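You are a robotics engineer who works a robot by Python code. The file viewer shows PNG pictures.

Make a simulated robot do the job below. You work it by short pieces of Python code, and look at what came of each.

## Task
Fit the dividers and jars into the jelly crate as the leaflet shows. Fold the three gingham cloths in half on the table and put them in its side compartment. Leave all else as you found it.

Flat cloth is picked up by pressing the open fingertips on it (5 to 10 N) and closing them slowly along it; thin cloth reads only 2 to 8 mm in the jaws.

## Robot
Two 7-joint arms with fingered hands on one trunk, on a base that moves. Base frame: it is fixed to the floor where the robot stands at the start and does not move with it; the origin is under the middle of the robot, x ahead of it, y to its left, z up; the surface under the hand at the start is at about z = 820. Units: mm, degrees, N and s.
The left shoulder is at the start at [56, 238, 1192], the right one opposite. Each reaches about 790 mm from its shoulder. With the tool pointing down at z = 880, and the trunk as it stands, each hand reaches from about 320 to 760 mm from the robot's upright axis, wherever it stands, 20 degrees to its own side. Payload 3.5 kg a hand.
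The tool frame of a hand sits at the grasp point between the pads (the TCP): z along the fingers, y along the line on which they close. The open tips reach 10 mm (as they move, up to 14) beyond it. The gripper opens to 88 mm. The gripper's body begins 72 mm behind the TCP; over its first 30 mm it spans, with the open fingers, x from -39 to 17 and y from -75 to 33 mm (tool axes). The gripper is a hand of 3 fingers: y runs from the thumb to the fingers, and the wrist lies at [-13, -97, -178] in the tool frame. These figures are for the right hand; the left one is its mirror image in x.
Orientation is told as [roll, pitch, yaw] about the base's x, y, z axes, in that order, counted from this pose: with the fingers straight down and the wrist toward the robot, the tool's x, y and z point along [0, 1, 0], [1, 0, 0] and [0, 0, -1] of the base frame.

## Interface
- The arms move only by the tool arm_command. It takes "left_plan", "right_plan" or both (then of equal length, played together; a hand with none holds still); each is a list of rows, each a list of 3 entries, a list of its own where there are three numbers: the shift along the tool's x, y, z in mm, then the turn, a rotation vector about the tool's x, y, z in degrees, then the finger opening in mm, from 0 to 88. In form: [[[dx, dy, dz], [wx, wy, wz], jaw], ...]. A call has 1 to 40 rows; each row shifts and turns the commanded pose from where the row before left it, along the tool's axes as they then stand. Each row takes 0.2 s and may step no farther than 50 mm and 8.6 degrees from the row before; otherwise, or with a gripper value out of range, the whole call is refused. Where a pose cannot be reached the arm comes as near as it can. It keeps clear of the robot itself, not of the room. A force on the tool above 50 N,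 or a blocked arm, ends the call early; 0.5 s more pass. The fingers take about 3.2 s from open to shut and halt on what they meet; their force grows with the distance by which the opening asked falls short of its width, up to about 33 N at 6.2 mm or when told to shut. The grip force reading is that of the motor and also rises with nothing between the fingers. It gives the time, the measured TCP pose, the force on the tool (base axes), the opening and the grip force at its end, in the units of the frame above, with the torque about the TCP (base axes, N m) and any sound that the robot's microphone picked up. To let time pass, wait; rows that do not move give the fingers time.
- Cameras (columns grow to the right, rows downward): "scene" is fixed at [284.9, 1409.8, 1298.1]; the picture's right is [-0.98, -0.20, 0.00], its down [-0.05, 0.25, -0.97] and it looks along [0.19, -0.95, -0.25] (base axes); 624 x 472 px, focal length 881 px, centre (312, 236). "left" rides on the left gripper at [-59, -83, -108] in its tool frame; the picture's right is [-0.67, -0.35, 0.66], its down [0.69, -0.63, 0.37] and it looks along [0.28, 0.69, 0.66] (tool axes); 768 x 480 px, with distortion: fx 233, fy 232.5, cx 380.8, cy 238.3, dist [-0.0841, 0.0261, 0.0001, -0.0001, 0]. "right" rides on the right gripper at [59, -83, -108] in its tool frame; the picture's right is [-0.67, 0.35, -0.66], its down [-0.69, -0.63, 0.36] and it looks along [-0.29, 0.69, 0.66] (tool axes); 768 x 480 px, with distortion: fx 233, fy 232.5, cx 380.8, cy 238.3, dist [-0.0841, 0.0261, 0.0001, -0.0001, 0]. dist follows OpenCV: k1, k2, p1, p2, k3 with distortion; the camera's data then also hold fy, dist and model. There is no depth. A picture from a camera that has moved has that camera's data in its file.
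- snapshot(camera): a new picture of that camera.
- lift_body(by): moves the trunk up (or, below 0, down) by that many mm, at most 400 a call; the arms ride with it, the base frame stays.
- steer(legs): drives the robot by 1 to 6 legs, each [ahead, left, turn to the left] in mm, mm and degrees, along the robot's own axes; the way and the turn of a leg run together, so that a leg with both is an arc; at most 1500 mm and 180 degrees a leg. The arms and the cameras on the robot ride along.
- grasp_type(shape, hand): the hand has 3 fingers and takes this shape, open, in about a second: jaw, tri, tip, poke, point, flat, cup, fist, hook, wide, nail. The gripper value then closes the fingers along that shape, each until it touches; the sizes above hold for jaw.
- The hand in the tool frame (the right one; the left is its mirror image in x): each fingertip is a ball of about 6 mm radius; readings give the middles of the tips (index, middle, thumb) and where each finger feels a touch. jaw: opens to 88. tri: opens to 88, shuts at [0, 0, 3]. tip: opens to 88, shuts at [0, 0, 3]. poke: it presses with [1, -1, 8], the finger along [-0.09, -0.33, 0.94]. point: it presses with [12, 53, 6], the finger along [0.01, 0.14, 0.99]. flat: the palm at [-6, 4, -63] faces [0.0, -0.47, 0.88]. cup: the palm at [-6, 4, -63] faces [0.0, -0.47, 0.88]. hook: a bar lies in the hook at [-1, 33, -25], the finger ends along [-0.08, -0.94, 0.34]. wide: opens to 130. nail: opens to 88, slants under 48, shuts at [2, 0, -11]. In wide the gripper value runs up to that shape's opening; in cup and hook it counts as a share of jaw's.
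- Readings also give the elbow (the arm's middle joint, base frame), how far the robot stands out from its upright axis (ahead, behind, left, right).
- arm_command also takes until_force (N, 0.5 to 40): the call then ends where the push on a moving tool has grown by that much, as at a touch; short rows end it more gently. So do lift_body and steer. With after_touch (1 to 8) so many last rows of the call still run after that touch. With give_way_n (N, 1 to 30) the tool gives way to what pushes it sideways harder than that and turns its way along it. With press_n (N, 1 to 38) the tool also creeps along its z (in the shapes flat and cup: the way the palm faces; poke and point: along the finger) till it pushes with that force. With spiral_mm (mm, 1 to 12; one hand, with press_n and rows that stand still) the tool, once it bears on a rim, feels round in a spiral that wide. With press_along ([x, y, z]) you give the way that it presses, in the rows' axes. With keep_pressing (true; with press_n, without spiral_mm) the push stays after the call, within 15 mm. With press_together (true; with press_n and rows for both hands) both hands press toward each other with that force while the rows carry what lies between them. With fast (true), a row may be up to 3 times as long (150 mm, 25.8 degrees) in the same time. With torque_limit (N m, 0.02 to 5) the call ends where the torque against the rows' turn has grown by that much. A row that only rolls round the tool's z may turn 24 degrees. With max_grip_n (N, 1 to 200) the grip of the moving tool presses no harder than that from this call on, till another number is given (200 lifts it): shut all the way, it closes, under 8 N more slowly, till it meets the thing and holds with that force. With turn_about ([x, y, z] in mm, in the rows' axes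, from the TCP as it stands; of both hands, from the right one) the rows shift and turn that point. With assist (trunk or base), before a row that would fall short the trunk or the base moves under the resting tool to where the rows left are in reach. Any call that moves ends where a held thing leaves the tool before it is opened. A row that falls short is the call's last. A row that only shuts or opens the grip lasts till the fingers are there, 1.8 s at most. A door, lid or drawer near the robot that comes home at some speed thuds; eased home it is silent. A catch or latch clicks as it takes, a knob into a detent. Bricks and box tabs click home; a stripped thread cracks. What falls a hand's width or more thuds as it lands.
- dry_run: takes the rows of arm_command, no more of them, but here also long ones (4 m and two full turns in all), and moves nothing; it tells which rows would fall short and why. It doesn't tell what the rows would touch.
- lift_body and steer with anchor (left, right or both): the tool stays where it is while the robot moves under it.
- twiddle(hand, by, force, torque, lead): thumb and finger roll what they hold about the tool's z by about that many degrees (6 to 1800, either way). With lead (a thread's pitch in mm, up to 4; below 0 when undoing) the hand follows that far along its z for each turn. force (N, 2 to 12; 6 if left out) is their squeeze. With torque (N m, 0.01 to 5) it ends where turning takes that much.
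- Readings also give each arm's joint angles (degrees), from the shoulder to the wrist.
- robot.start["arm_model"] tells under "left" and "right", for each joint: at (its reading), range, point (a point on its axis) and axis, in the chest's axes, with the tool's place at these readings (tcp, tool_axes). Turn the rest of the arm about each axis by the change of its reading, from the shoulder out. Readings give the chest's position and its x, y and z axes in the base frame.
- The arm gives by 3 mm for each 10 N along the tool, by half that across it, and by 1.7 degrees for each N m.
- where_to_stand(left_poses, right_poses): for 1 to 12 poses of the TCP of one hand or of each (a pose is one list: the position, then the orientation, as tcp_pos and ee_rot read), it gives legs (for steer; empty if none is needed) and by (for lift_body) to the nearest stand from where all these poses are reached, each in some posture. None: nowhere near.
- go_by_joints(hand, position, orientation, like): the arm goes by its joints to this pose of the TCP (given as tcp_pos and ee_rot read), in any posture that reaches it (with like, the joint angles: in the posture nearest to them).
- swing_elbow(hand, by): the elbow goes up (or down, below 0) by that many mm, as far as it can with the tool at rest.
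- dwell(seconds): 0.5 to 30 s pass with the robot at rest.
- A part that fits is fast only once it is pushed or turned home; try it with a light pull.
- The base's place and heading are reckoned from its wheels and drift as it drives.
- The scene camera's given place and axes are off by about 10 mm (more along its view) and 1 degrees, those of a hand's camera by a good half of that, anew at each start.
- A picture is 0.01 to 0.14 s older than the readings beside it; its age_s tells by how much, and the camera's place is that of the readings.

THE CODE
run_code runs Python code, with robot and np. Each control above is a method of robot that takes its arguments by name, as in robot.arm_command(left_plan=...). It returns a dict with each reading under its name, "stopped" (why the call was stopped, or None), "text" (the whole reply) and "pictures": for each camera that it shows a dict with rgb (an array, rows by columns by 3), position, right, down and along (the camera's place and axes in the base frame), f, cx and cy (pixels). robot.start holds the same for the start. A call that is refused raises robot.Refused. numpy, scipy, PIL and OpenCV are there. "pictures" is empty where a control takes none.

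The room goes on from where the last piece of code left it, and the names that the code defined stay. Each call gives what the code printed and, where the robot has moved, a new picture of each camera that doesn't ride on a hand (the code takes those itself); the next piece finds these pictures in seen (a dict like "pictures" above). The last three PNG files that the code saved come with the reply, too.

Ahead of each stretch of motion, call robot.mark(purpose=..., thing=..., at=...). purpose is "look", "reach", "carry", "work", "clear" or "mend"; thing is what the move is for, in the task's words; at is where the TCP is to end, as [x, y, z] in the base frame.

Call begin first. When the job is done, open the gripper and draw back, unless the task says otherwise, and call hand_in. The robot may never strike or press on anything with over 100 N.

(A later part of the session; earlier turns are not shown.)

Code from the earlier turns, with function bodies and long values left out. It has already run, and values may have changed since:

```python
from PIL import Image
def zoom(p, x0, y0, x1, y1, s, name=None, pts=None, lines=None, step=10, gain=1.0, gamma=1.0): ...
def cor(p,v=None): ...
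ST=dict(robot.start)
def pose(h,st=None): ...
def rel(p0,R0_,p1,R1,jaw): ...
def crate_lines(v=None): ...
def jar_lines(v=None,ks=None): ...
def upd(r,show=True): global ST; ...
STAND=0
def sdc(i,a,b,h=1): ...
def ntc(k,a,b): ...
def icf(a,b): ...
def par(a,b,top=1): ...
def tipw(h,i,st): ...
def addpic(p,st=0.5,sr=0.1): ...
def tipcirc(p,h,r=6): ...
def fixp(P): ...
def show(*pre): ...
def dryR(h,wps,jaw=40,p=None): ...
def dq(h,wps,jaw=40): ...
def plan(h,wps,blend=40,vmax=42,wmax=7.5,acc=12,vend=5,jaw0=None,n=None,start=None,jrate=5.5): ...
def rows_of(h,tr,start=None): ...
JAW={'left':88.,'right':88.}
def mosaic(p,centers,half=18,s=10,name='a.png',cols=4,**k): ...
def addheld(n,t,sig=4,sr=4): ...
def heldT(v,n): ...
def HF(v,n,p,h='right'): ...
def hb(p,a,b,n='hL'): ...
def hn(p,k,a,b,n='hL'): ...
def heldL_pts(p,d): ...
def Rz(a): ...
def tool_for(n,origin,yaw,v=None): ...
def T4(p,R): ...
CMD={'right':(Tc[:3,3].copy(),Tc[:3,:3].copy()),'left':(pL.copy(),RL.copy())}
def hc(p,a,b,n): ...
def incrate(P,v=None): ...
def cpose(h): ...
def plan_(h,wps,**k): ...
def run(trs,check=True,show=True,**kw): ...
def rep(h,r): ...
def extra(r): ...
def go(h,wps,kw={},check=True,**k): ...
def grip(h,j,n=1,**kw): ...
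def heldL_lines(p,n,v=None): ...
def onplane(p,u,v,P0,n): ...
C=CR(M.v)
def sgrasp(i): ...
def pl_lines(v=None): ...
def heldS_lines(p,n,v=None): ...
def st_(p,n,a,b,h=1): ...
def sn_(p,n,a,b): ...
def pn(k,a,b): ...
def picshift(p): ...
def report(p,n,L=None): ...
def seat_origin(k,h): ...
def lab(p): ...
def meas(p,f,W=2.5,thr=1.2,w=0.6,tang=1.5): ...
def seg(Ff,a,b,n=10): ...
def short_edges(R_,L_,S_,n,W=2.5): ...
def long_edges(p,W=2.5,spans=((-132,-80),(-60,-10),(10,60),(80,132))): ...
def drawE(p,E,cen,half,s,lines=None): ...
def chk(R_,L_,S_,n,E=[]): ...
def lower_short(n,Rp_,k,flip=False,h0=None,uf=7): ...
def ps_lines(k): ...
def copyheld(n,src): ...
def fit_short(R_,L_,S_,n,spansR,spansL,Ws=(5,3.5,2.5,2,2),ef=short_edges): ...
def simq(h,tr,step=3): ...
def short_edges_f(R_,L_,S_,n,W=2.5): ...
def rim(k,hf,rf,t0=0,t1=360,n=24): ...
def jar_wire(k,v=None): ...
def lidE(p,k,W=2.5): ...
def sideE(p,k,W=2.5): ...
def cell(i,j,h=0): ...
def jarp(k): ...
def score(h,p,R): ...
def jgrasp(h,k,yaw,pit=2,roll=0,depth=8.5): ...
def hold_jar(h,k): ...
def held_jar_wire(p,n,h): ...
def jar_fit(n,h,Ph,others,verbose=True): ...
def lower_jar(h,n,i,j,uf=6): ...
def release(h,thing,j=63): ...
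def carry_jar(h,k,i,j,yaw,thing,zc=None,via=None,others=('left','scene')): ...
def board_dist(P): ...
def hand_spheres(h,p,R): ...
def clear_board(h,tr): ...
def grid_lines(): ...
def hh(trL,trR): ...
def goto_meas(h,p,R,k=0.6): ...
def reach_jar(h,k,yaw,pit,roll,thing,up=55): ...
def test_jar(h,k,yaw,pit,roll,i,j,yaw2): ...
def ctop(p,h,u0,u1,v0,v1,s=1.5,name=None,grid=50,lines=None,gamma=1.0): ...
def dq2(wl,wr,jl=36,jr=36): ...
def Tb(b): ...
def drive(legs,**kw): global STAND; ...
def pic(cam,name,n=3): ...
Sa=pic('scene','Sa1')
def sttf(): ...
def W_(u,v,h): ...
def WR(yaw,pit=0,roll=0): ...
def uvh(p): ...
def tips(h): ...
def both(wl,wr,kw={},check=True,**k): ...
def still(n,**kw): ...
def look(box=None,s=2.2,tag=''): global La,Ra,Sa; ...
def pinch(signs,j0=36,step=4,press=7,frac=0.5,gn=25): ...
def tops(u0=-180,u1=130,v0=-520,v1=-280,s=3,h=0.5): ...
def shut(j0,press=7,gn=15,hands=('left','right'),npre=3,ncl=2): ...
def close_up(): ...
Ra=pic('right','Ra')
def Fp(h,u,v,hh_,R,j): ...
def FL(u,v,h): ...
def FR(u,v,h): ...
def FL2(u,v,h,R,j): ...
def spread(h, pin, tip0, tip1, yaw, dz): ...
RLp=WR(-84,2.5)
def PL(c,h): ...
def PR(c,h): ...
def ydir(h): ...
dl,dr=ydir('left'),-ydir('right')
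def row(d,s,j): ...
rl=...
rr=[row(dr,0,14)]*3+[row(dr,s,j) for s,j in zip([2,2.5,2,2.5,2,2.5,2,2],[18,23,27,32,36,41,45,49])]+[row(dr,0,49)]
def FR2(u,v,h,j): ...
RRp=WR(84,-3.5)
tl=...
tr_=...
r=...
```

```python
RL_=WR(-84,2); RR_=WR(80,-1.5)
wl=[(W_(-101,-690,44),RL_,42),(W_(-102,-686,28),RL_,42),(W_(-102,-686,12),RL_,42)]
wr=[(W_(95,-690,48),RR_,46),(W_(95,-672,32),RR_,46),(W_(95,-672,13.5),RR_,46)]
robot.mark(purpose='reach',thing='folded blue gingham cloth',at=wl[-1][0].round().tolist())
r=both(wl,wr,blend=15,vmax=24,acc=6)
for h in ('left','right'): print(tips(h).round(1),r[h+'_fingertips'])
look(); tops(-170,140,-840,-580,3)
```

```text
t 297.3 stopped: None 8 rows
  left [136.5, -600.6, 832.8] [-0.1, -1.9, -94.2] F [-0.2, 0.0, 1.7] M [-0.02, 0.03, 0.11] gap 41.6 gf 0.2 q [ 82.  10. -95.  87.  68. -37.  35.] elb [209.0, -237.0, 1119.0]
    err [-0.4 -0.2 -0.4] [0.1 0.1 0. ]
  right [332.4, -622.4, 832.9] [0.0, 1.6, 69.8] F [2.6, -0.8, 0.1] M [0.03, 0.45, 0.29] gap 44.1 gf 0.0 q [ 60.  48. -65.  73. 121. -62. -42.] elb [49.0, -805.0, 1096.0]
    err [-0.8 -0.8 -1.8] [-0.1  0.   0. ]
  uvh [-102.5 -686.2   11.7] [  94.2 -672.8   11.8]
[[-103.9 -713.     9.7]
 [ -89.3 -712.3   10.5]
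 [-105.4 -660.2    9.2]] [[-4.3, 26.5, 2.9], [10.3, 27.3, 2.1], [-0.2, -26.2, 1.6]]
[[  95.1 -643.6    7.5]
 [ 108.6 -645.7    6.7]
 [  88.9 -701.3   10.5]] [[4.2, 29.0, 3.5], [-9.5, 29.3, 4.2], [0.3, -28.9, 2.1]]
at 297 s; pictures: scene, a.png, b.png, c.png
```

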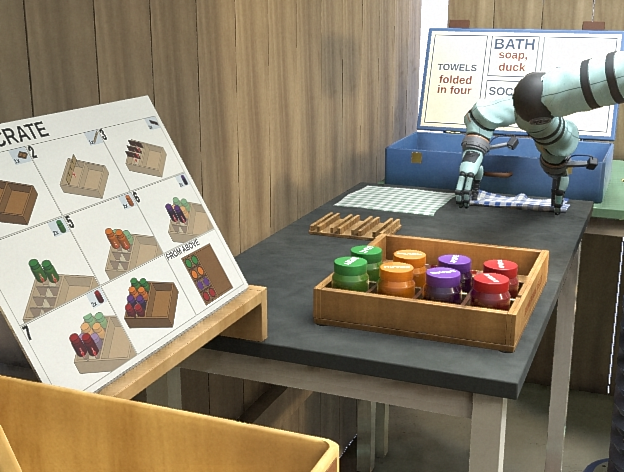

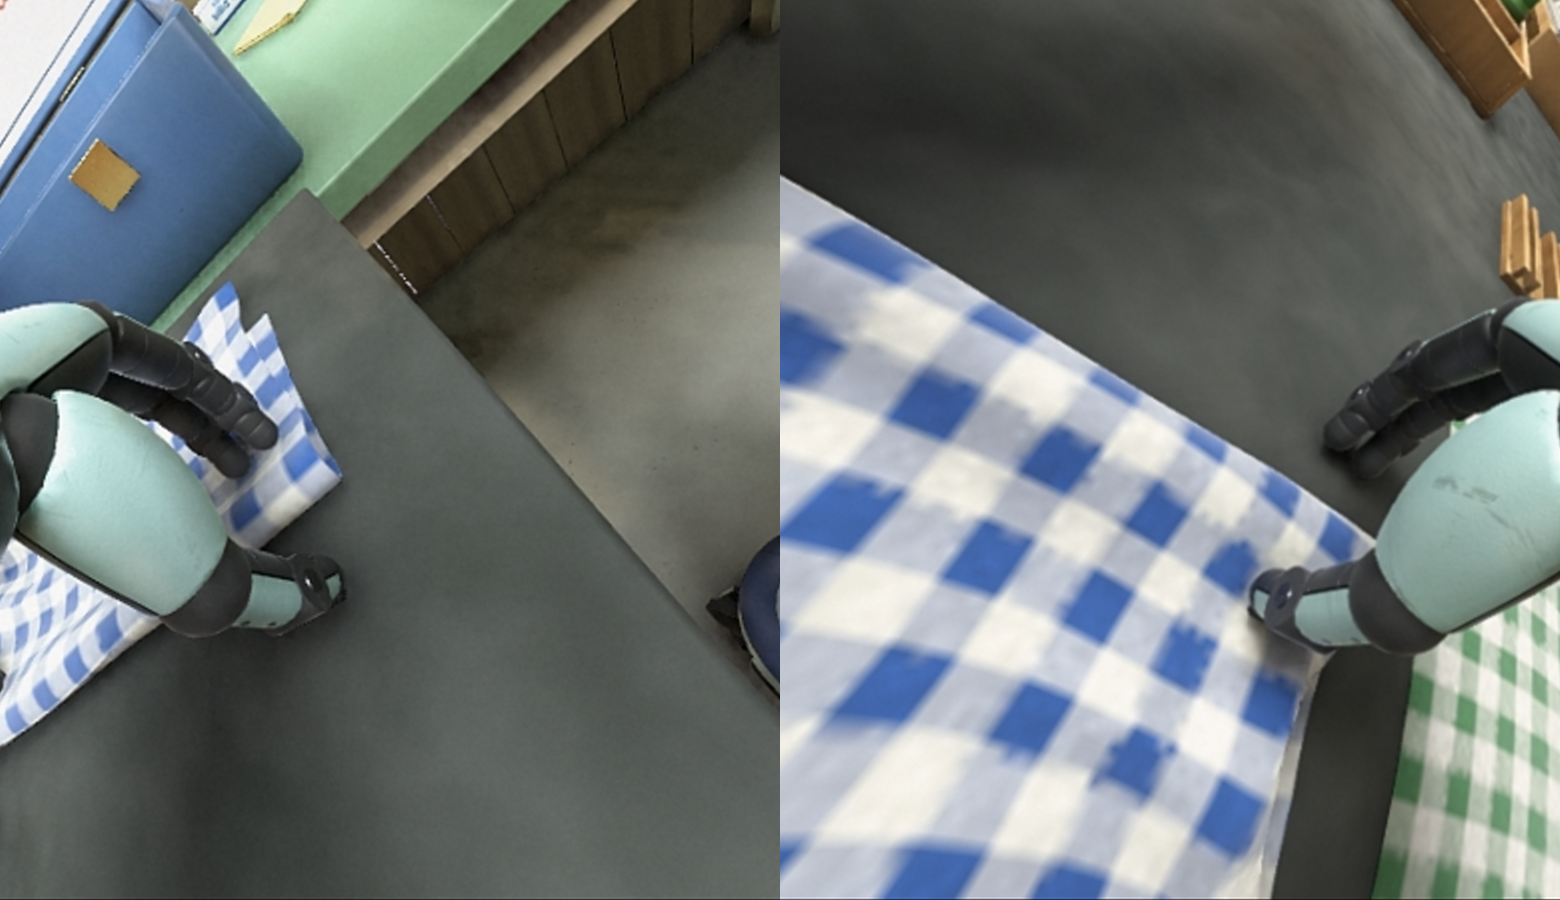

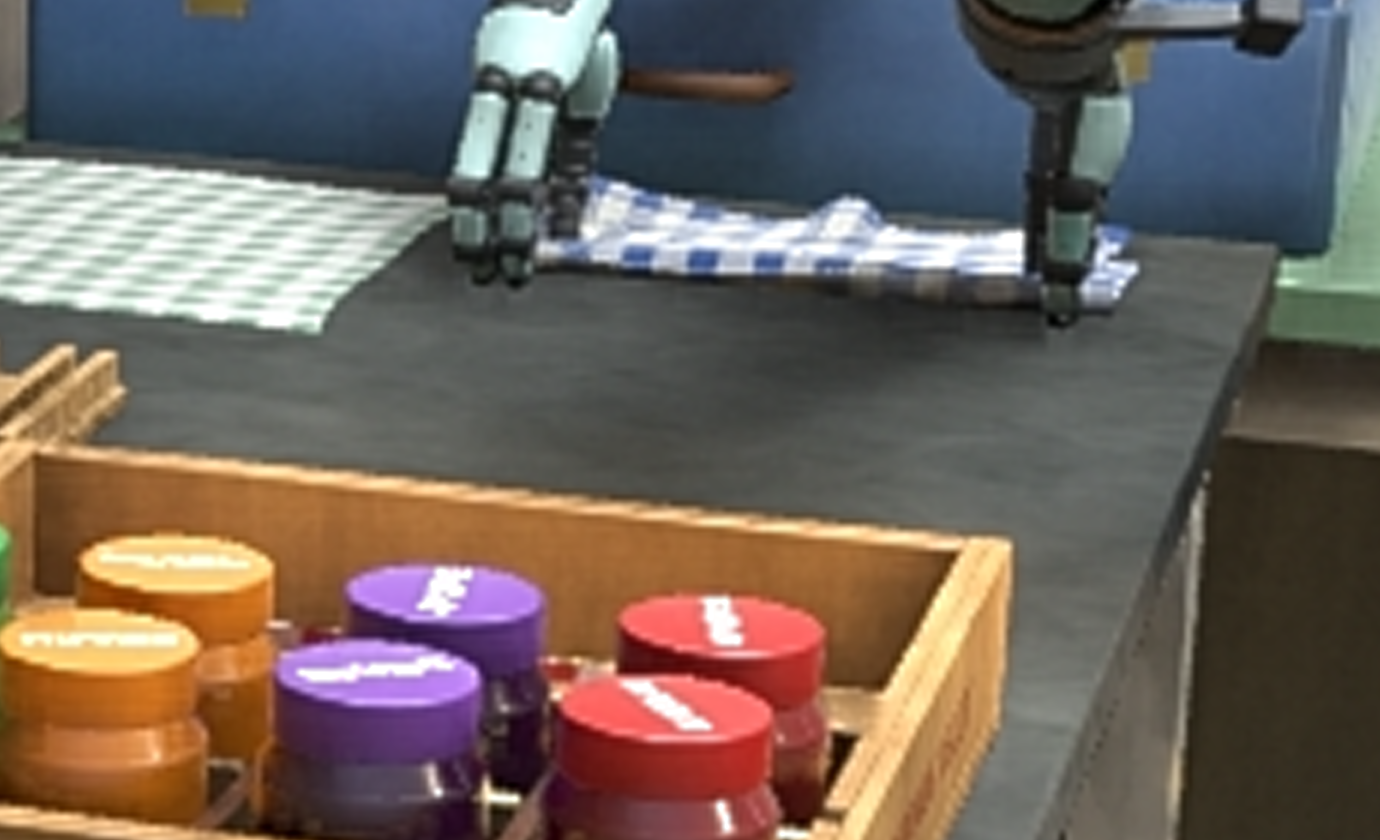

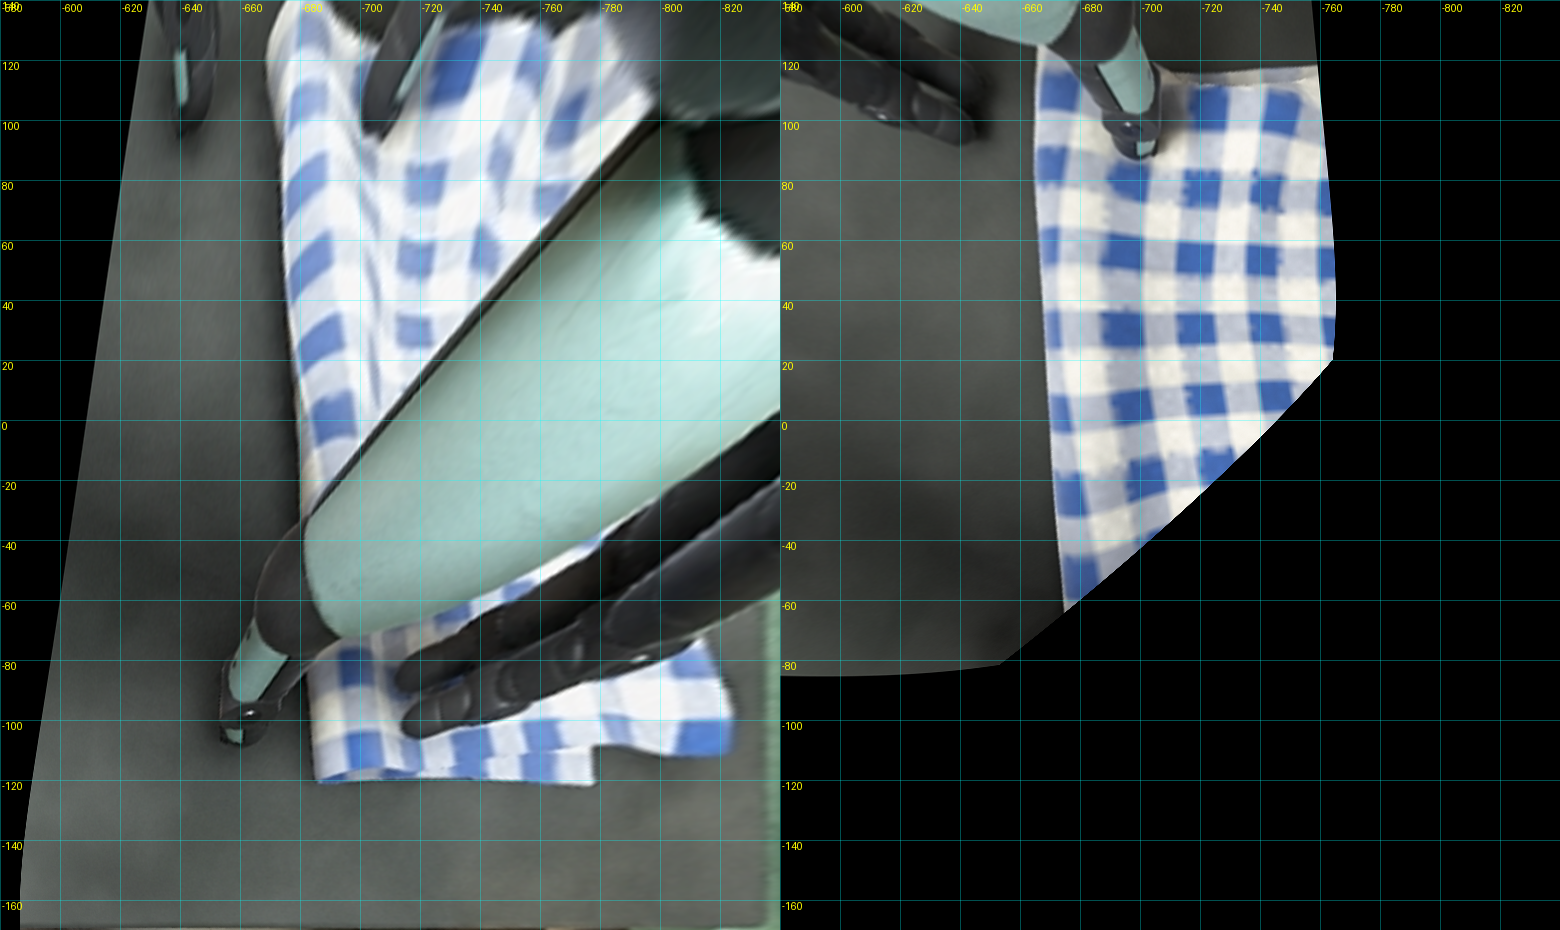

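```python
RR_=WR(80,0)
p,R=CMD['right']
pre=rel(p,R,p,RR_,46)
pl={'left_plan':[[[0,0,0],[0,0,0],42]]*3+[[[0,0,0],[0,0,0],0]]*3,'right_plan':[pre]+[[[0,0,0],[0,0,0],46]]*2+[[[0,0,0],[0,0,0],0]]*3}
r=upd(robot.arm_command(**pl,press_n=5,max_grip_n=20),False); print(r['time'],r['stopped'])
for h in ('left','right'):
    JAW[h]=0; CMD[h]=pose(h); rep(h,r); print('   ',uvh(pose(h)[0]),r[h+'_fingertips'],r.get(h+'_touch'))
extra(r)
look(); close_up(); tops(-170,140,-840,-580,3)
```

```text
301.5 None
  left [136.6, -600.5, 831.4] [0.1, -1.9, -94.2] F [2.2, -0.1, 6.6] M [0.13, -0.24, 0.04] gap 0.0 gf 20.1 q [ 82.  10. -95.  87.  68. -37.  34.] elb [208.0, -238.0, 1118.0]
    [-102.4 -686.    10.3] [[-6.3, 2.4, 4.0], [9.2, 0.3, 4.5], [0.0, -7.1, 3.3]] None
  right [332.2, -622.4, 829.7] [0.1, 0.4, 69.8] F [-2.1, -1.0, 5.5] M [0.05, 0.25, 0.07] gap 0.0 gf 19.4 q [ 58.  48. -64.  72. 122. -62. -44.] elb [48.0, -803.0, 1091.0]
    [  94.  -672.8    8.6] [[5.2, -3.8, 1.1], [-8.6, -3.4, 2.8], [-0.2, -13.0, 2.0]] None
at 302 s; pictures: scene, a.png, b.png, c.png
```

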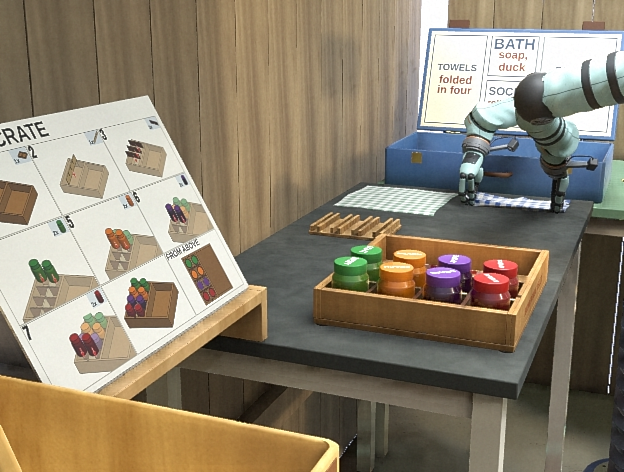

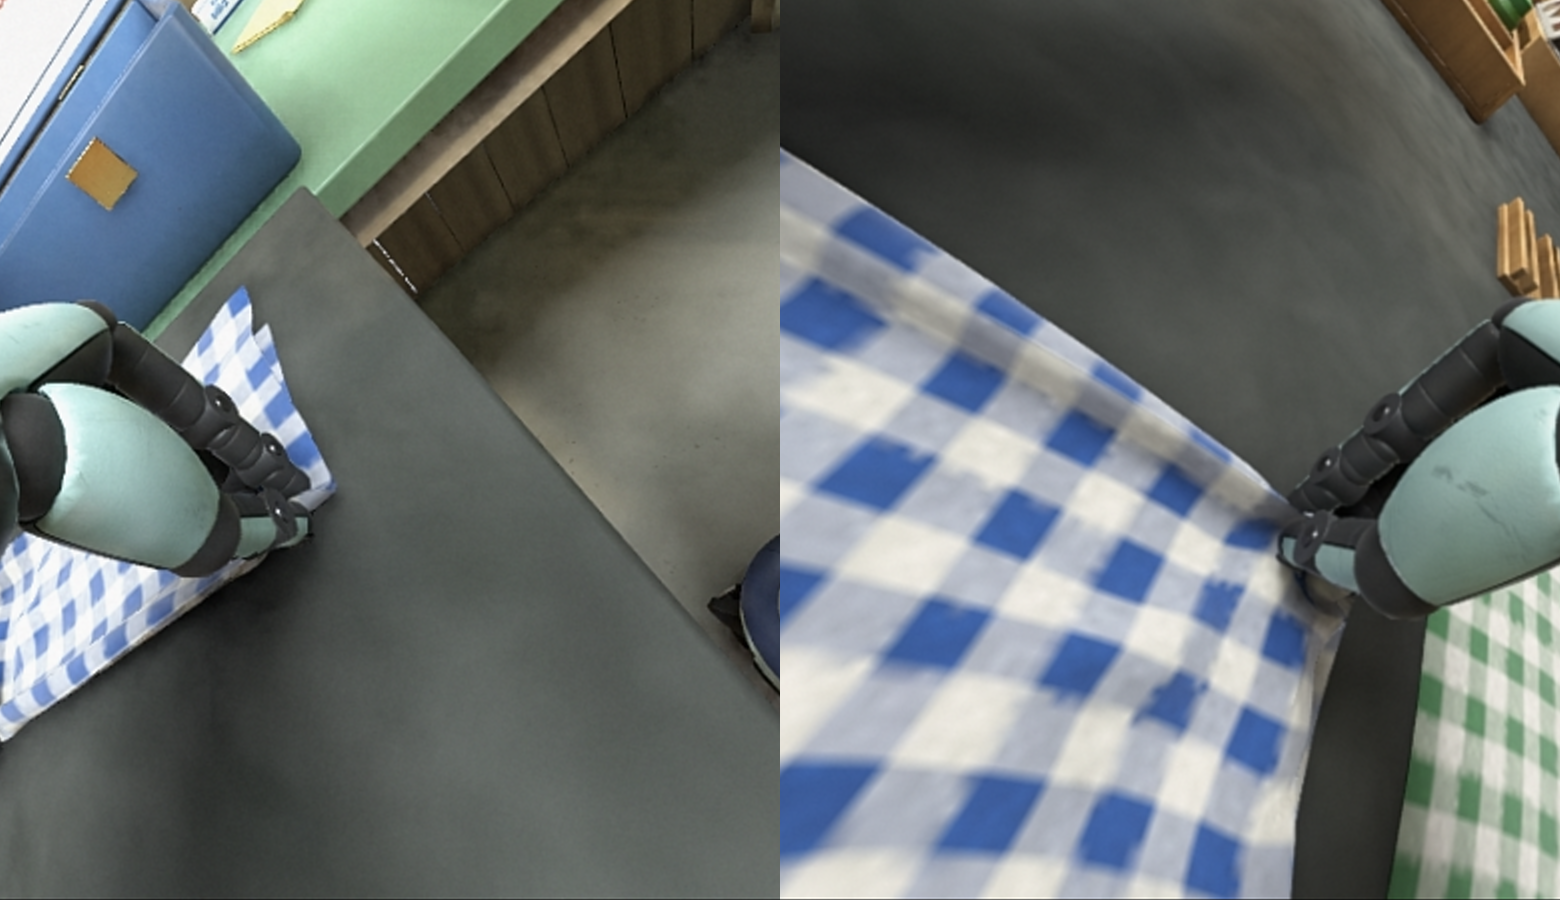

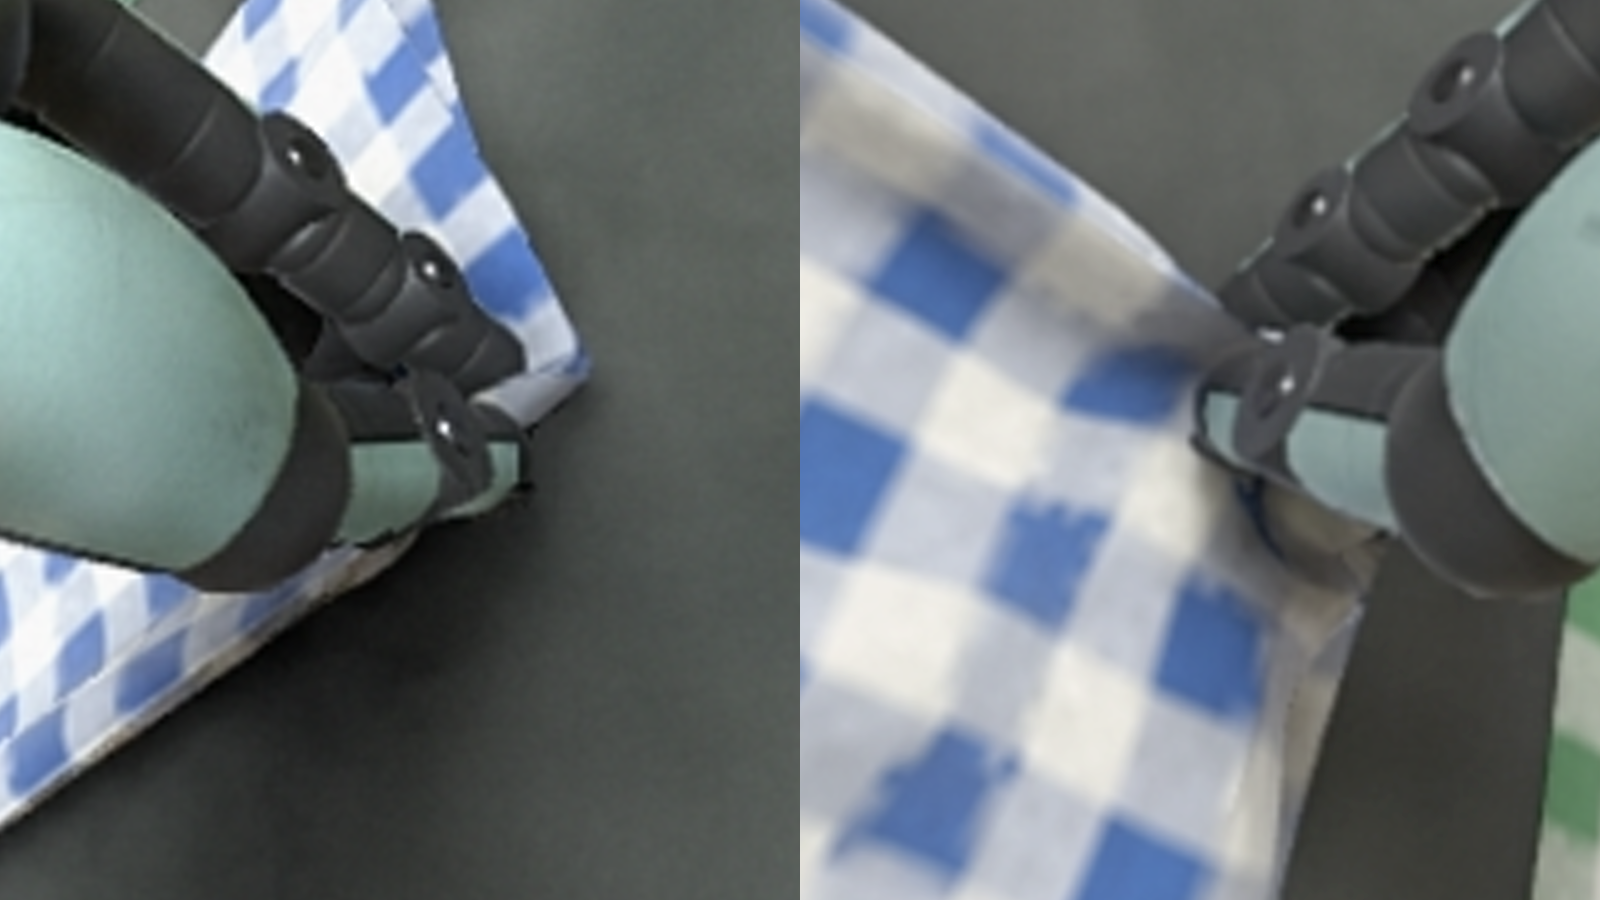

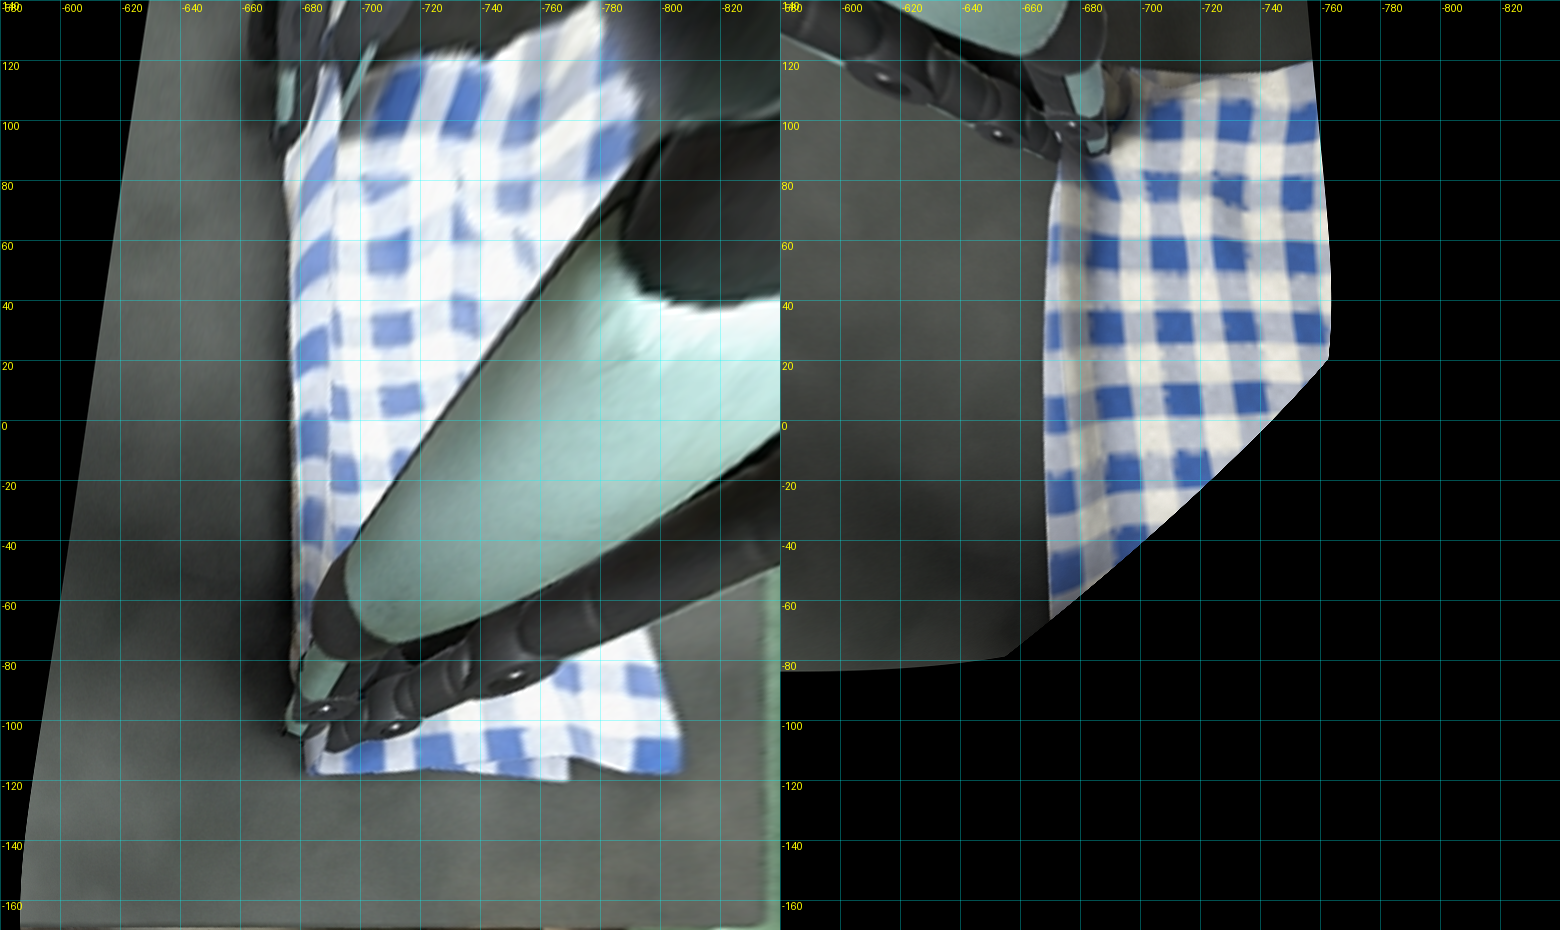

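```python
RL_=WR(-84,0); RR_=WR(80,0)
wl=[(W_(-102,-688,50),RL_,0),(W_(-101,-682,115),RL_,0),(W_(-99,-640,160),RL_,0)]
wr=[(W_(94,-676,52),RR_,0),(W_(96,-674,117),RR_,0),(W_(98,-636,162),RR_,0)]
robot.mark(purpose='carry',thing='folded blue gingham cloth',at=wl[-1][0].round().tolist())
r=both(wl,wr,blend=25,vmax=24,acc=5)
for h in ('left','right'): print(r[h+'_fingertips'])
look(); zoom(Sa,420,110,620,240,6,'b.png',step=10)
```

```text
t 303.9 stopped: None 10 rows
  left [148.8, -555.5, 980.1] [0.1, 0.0, -94.2] F [1.8, -3.7, 1.2] M [0.21, -0.3, -0.11] gap 0.0 gf 20.0 q [ 99.  26. -88. 107.  88. -46.  37.] elb [235.0, -189.0, 1234.0]
    err [ 0.8  0.2 -1.1] [-0.  -0.1  0. ]
  right [342.5, -587.4, 980.9] [0.0, -0.3, 69.7] F [0.3, 0.4, -1.4] M [-0.01, 0.34, 0.21] gap 0.0 gf 19.6 q [ 73.  55. -64.  85. 128. -70. -24.] elb [63.0, -816.0, 1171.0]
    err [-0.1 -0.6 -2.3] [ 0.3 -0.1 -0.1]
  uvh [ -98.4 -639.6  159. ] [  97.9 -636.6  159.8]
[[-5.0, 2.8, 3.7], [9.4, 1.8, 4.2], [0.0, -7.1, 3.3]]
[[5.2, -3.8, 1.1], [-9.5, -4.3, 1.2], [-0.2, -13.0, 2.0]]
at 305 s; pictures: scene, a.png, b.png
```

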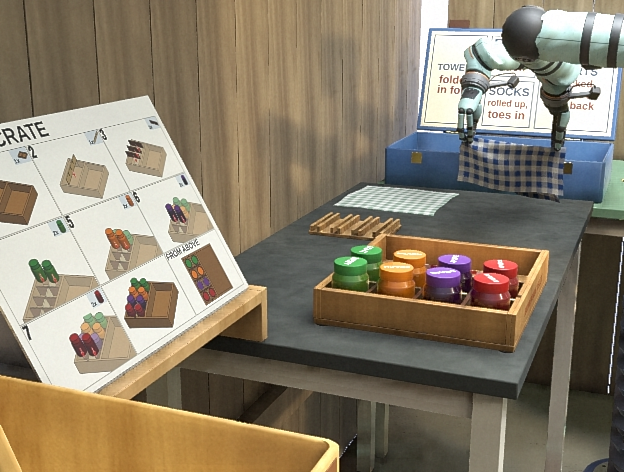

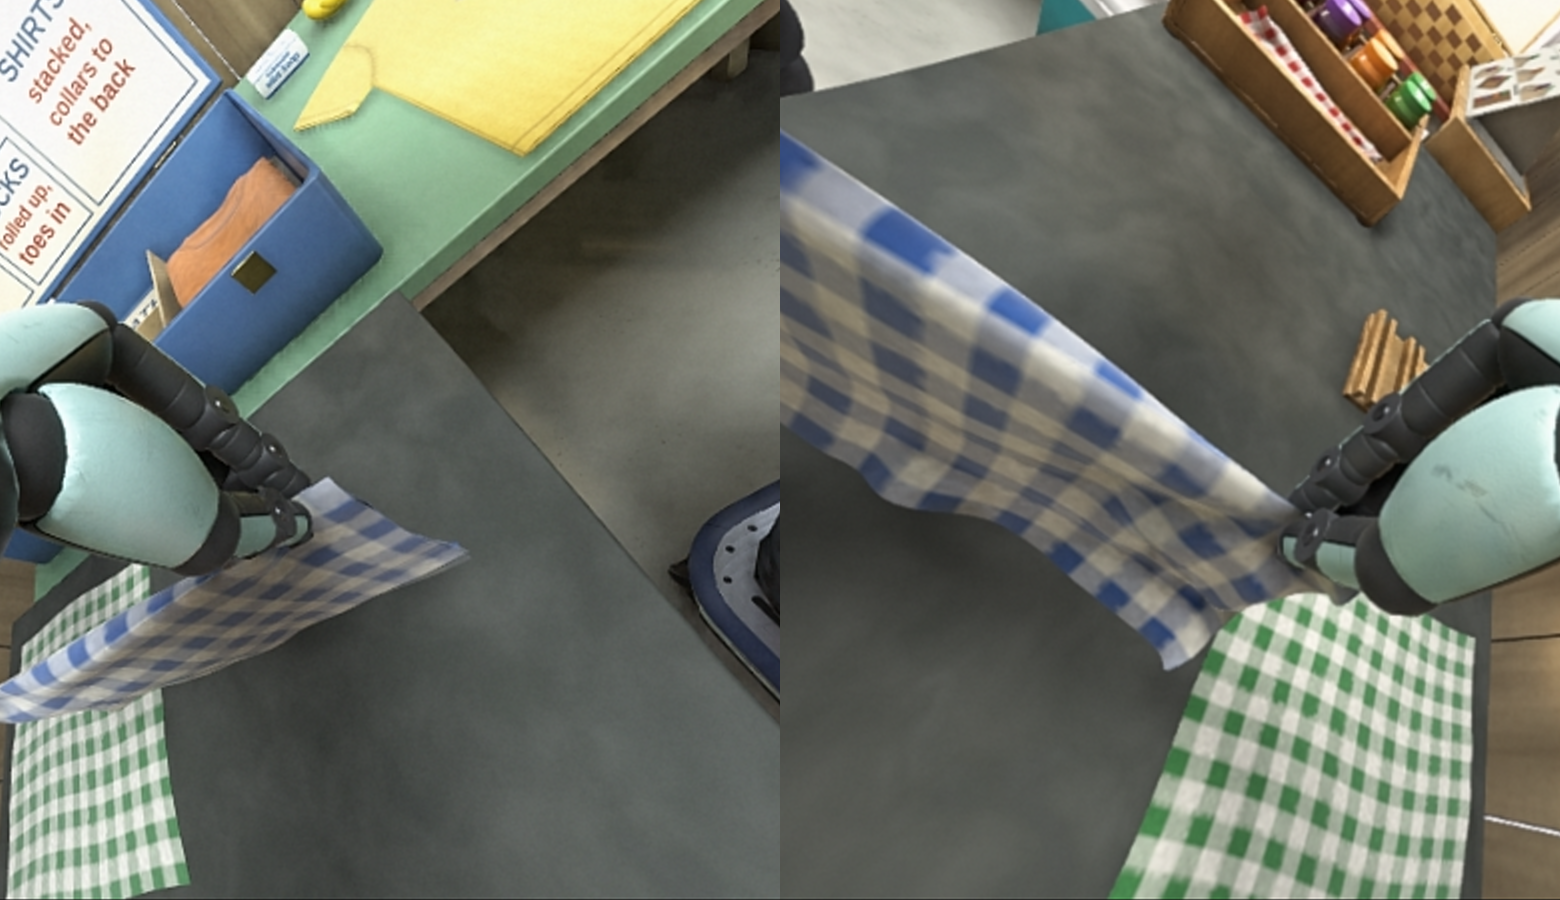

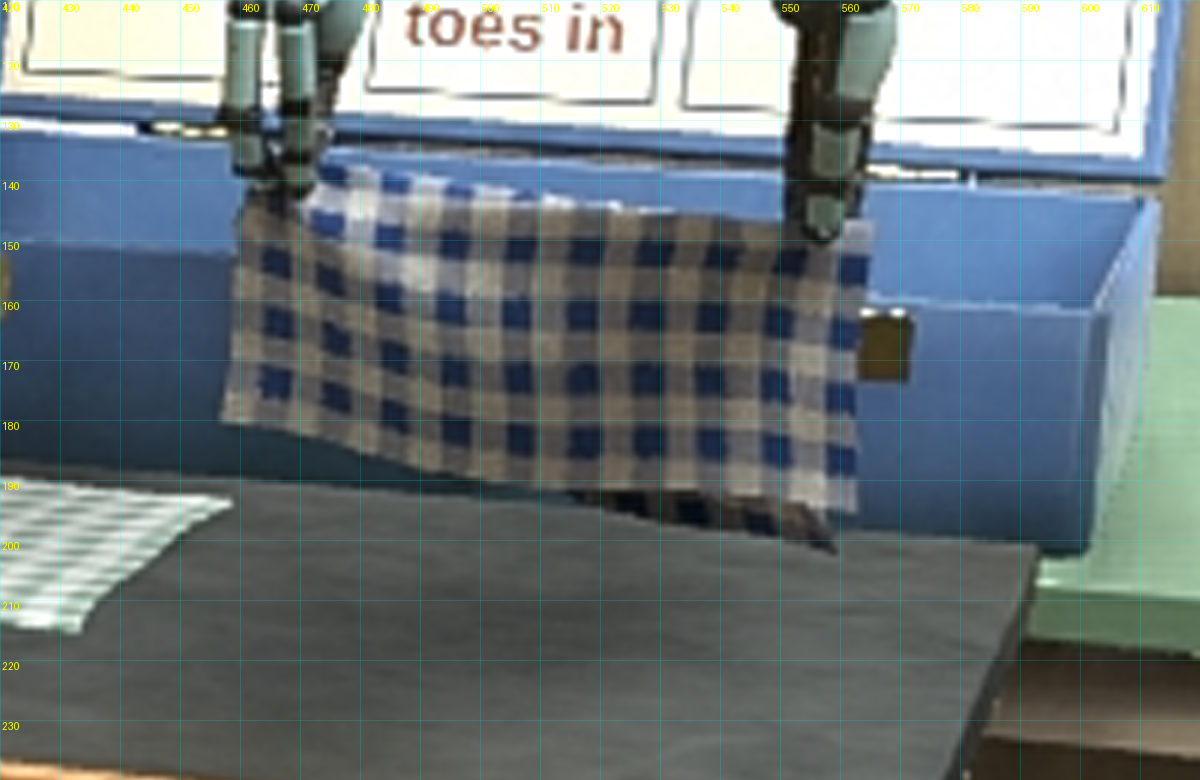

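```python
def drive2(legs):
    off={h:CMD[h][0]-pose(h)[0] for h in CMD}; dR={h:pose(h)[1].T@CMD[h][1] for h in CMD}
    r=drive(legs)
    for h in CMD: p,R=pose(h); CMD[h]=(p+off[h],R@dR[h])
    print(uvh(pose('left')[0]),uvh(pose('right')[0]),STAND); return r
robot.mark(purpose='carry',thing='folded blue gingham cloth',at=W_(-103,-330,160).round().tolist())
r=drive2([[-2,310,0]])
look(); 
Ra2=zoom(Ra,150,0,450,260,4,'b.png',lines=crate_lines(),step=0) if True else None
```

```text
t 307.0 None base [-108.2, -47.7, -9.9] [-441.5 -185.5] [590.0, 260.0, 310.0, 480.0]
  right [395.9, -278.3, 980.3] [0.0, -0.5, 69.8] F [0.8, 2.3, -0.4] M [-0.26, 0.38, 0.23] gap 0.0 gf 19.9 q [ 73.  55. -64.  85. 128. -70. -24.] elb [118.0, -506.0, 1171.0]
   cmd-meas [-1.4  3.4  2.9] [-0.5  0.2 -0. ]
  left [202.1, -247.6, 979.4] [0.1, 0.2, -94.1] F [0.7, 1.7, 0.4] M [-0.36, -0.14, 0.13] gap 0.0 gf 20.1 q [ 99.  26. -88. 107.  88. -46.  37.] elb [288.0, 121.0, 1234.0]
   cmd-meas [-2.2  3.8  1.8] [-0.2  0.1 -0.1]
[-100.6 -327.1  158.3] [  95.6 -322.9  159.2] 3
at 310 s; pictures: scene, a.png, b.png
```

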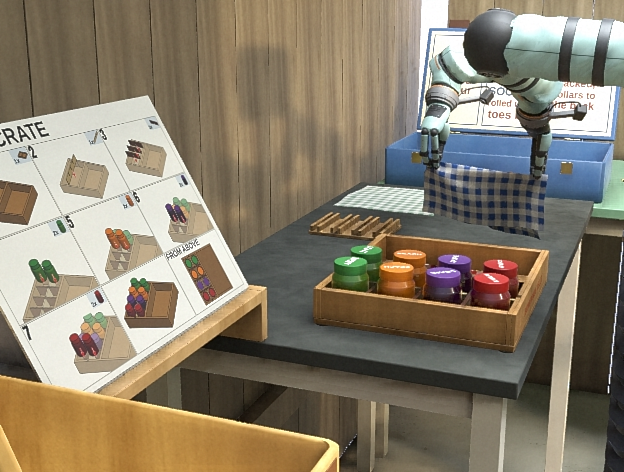

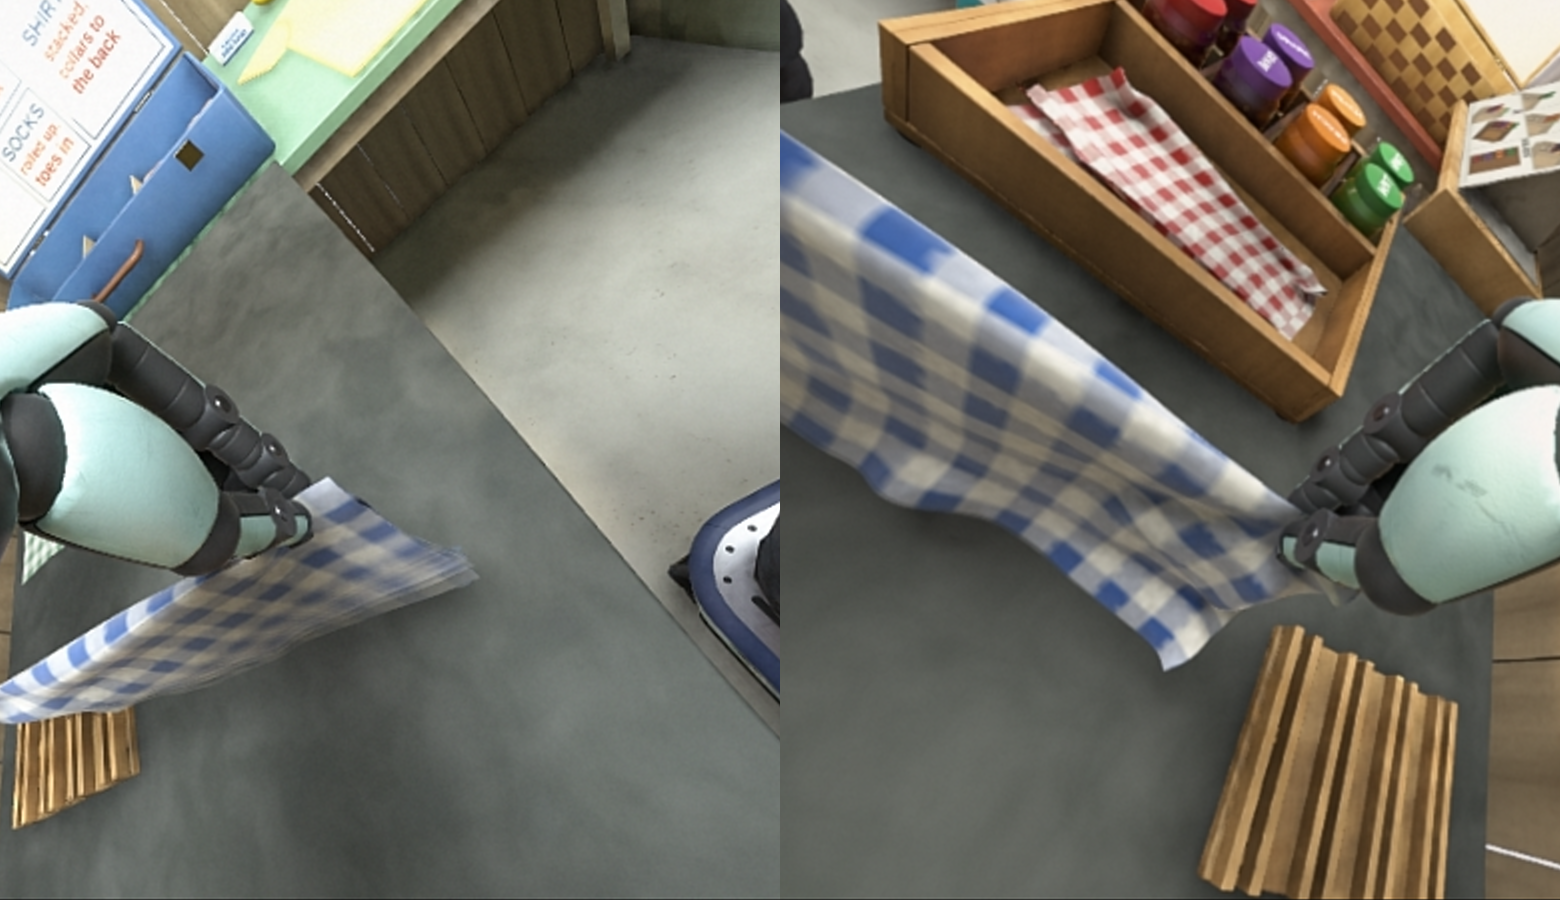

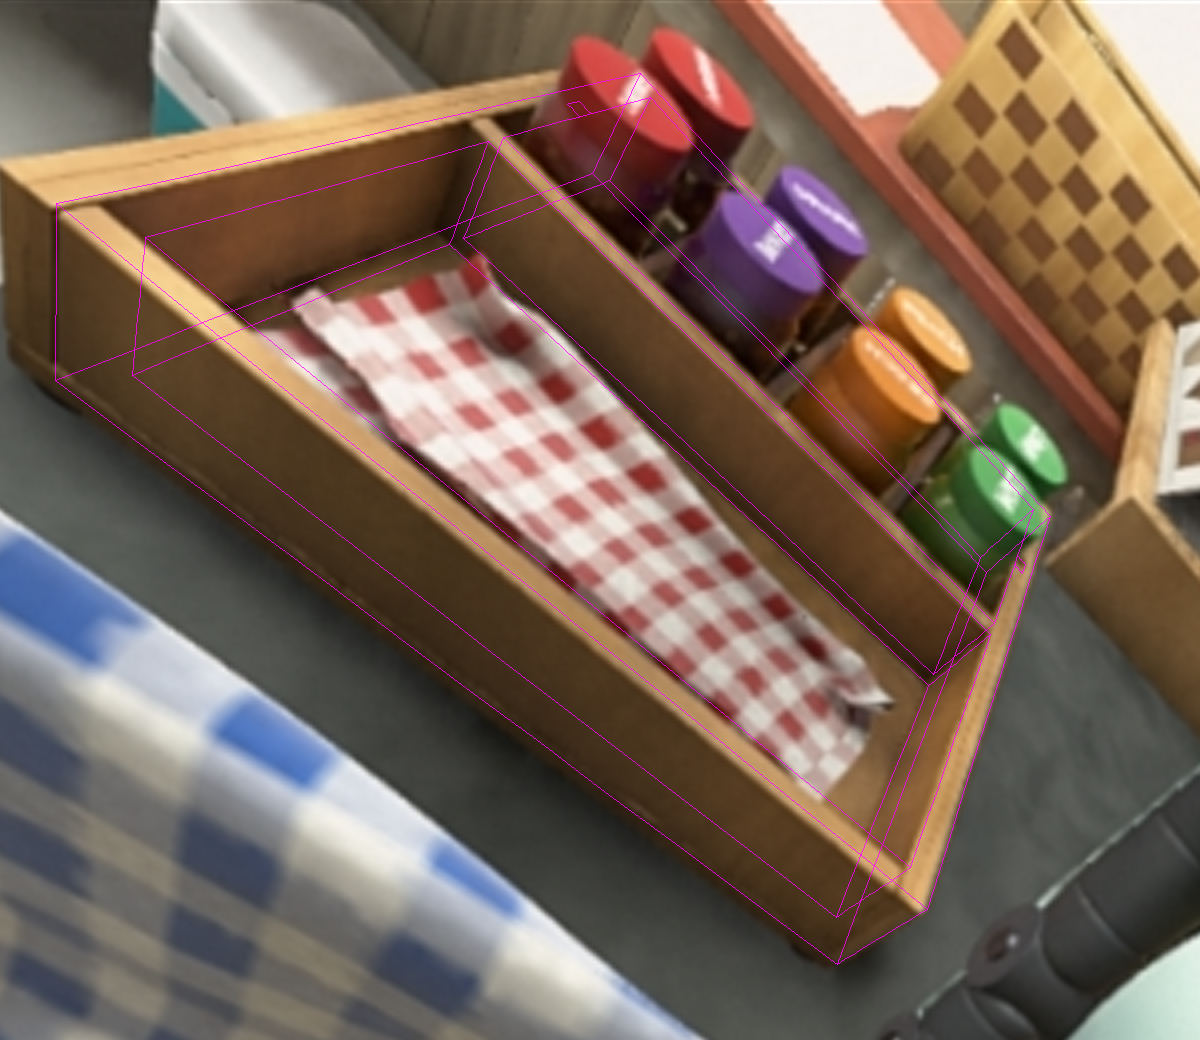

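```python
cs=cor(Sa)
ln=[]
for h in ('left','right'):
    for t in tips(h):
        P=C(*t); ln.append(np.array([P+[0,0,-6],P+[0,0,6]])); ln.append(np.array([P+[-6,0,0],P+[6,0,0]]))
zoom(Sa,300,130,570,370,5,'a.png',lines=ln+crate_lines(),step=0)
tops(-220,420,-520,60,1.5,56); Image.open('c.png').save('b.png'); tops(-220,420,-860,-200,1.3,0)
```

```text
at 310 s; pictures: a.png, b.png, c.png
```

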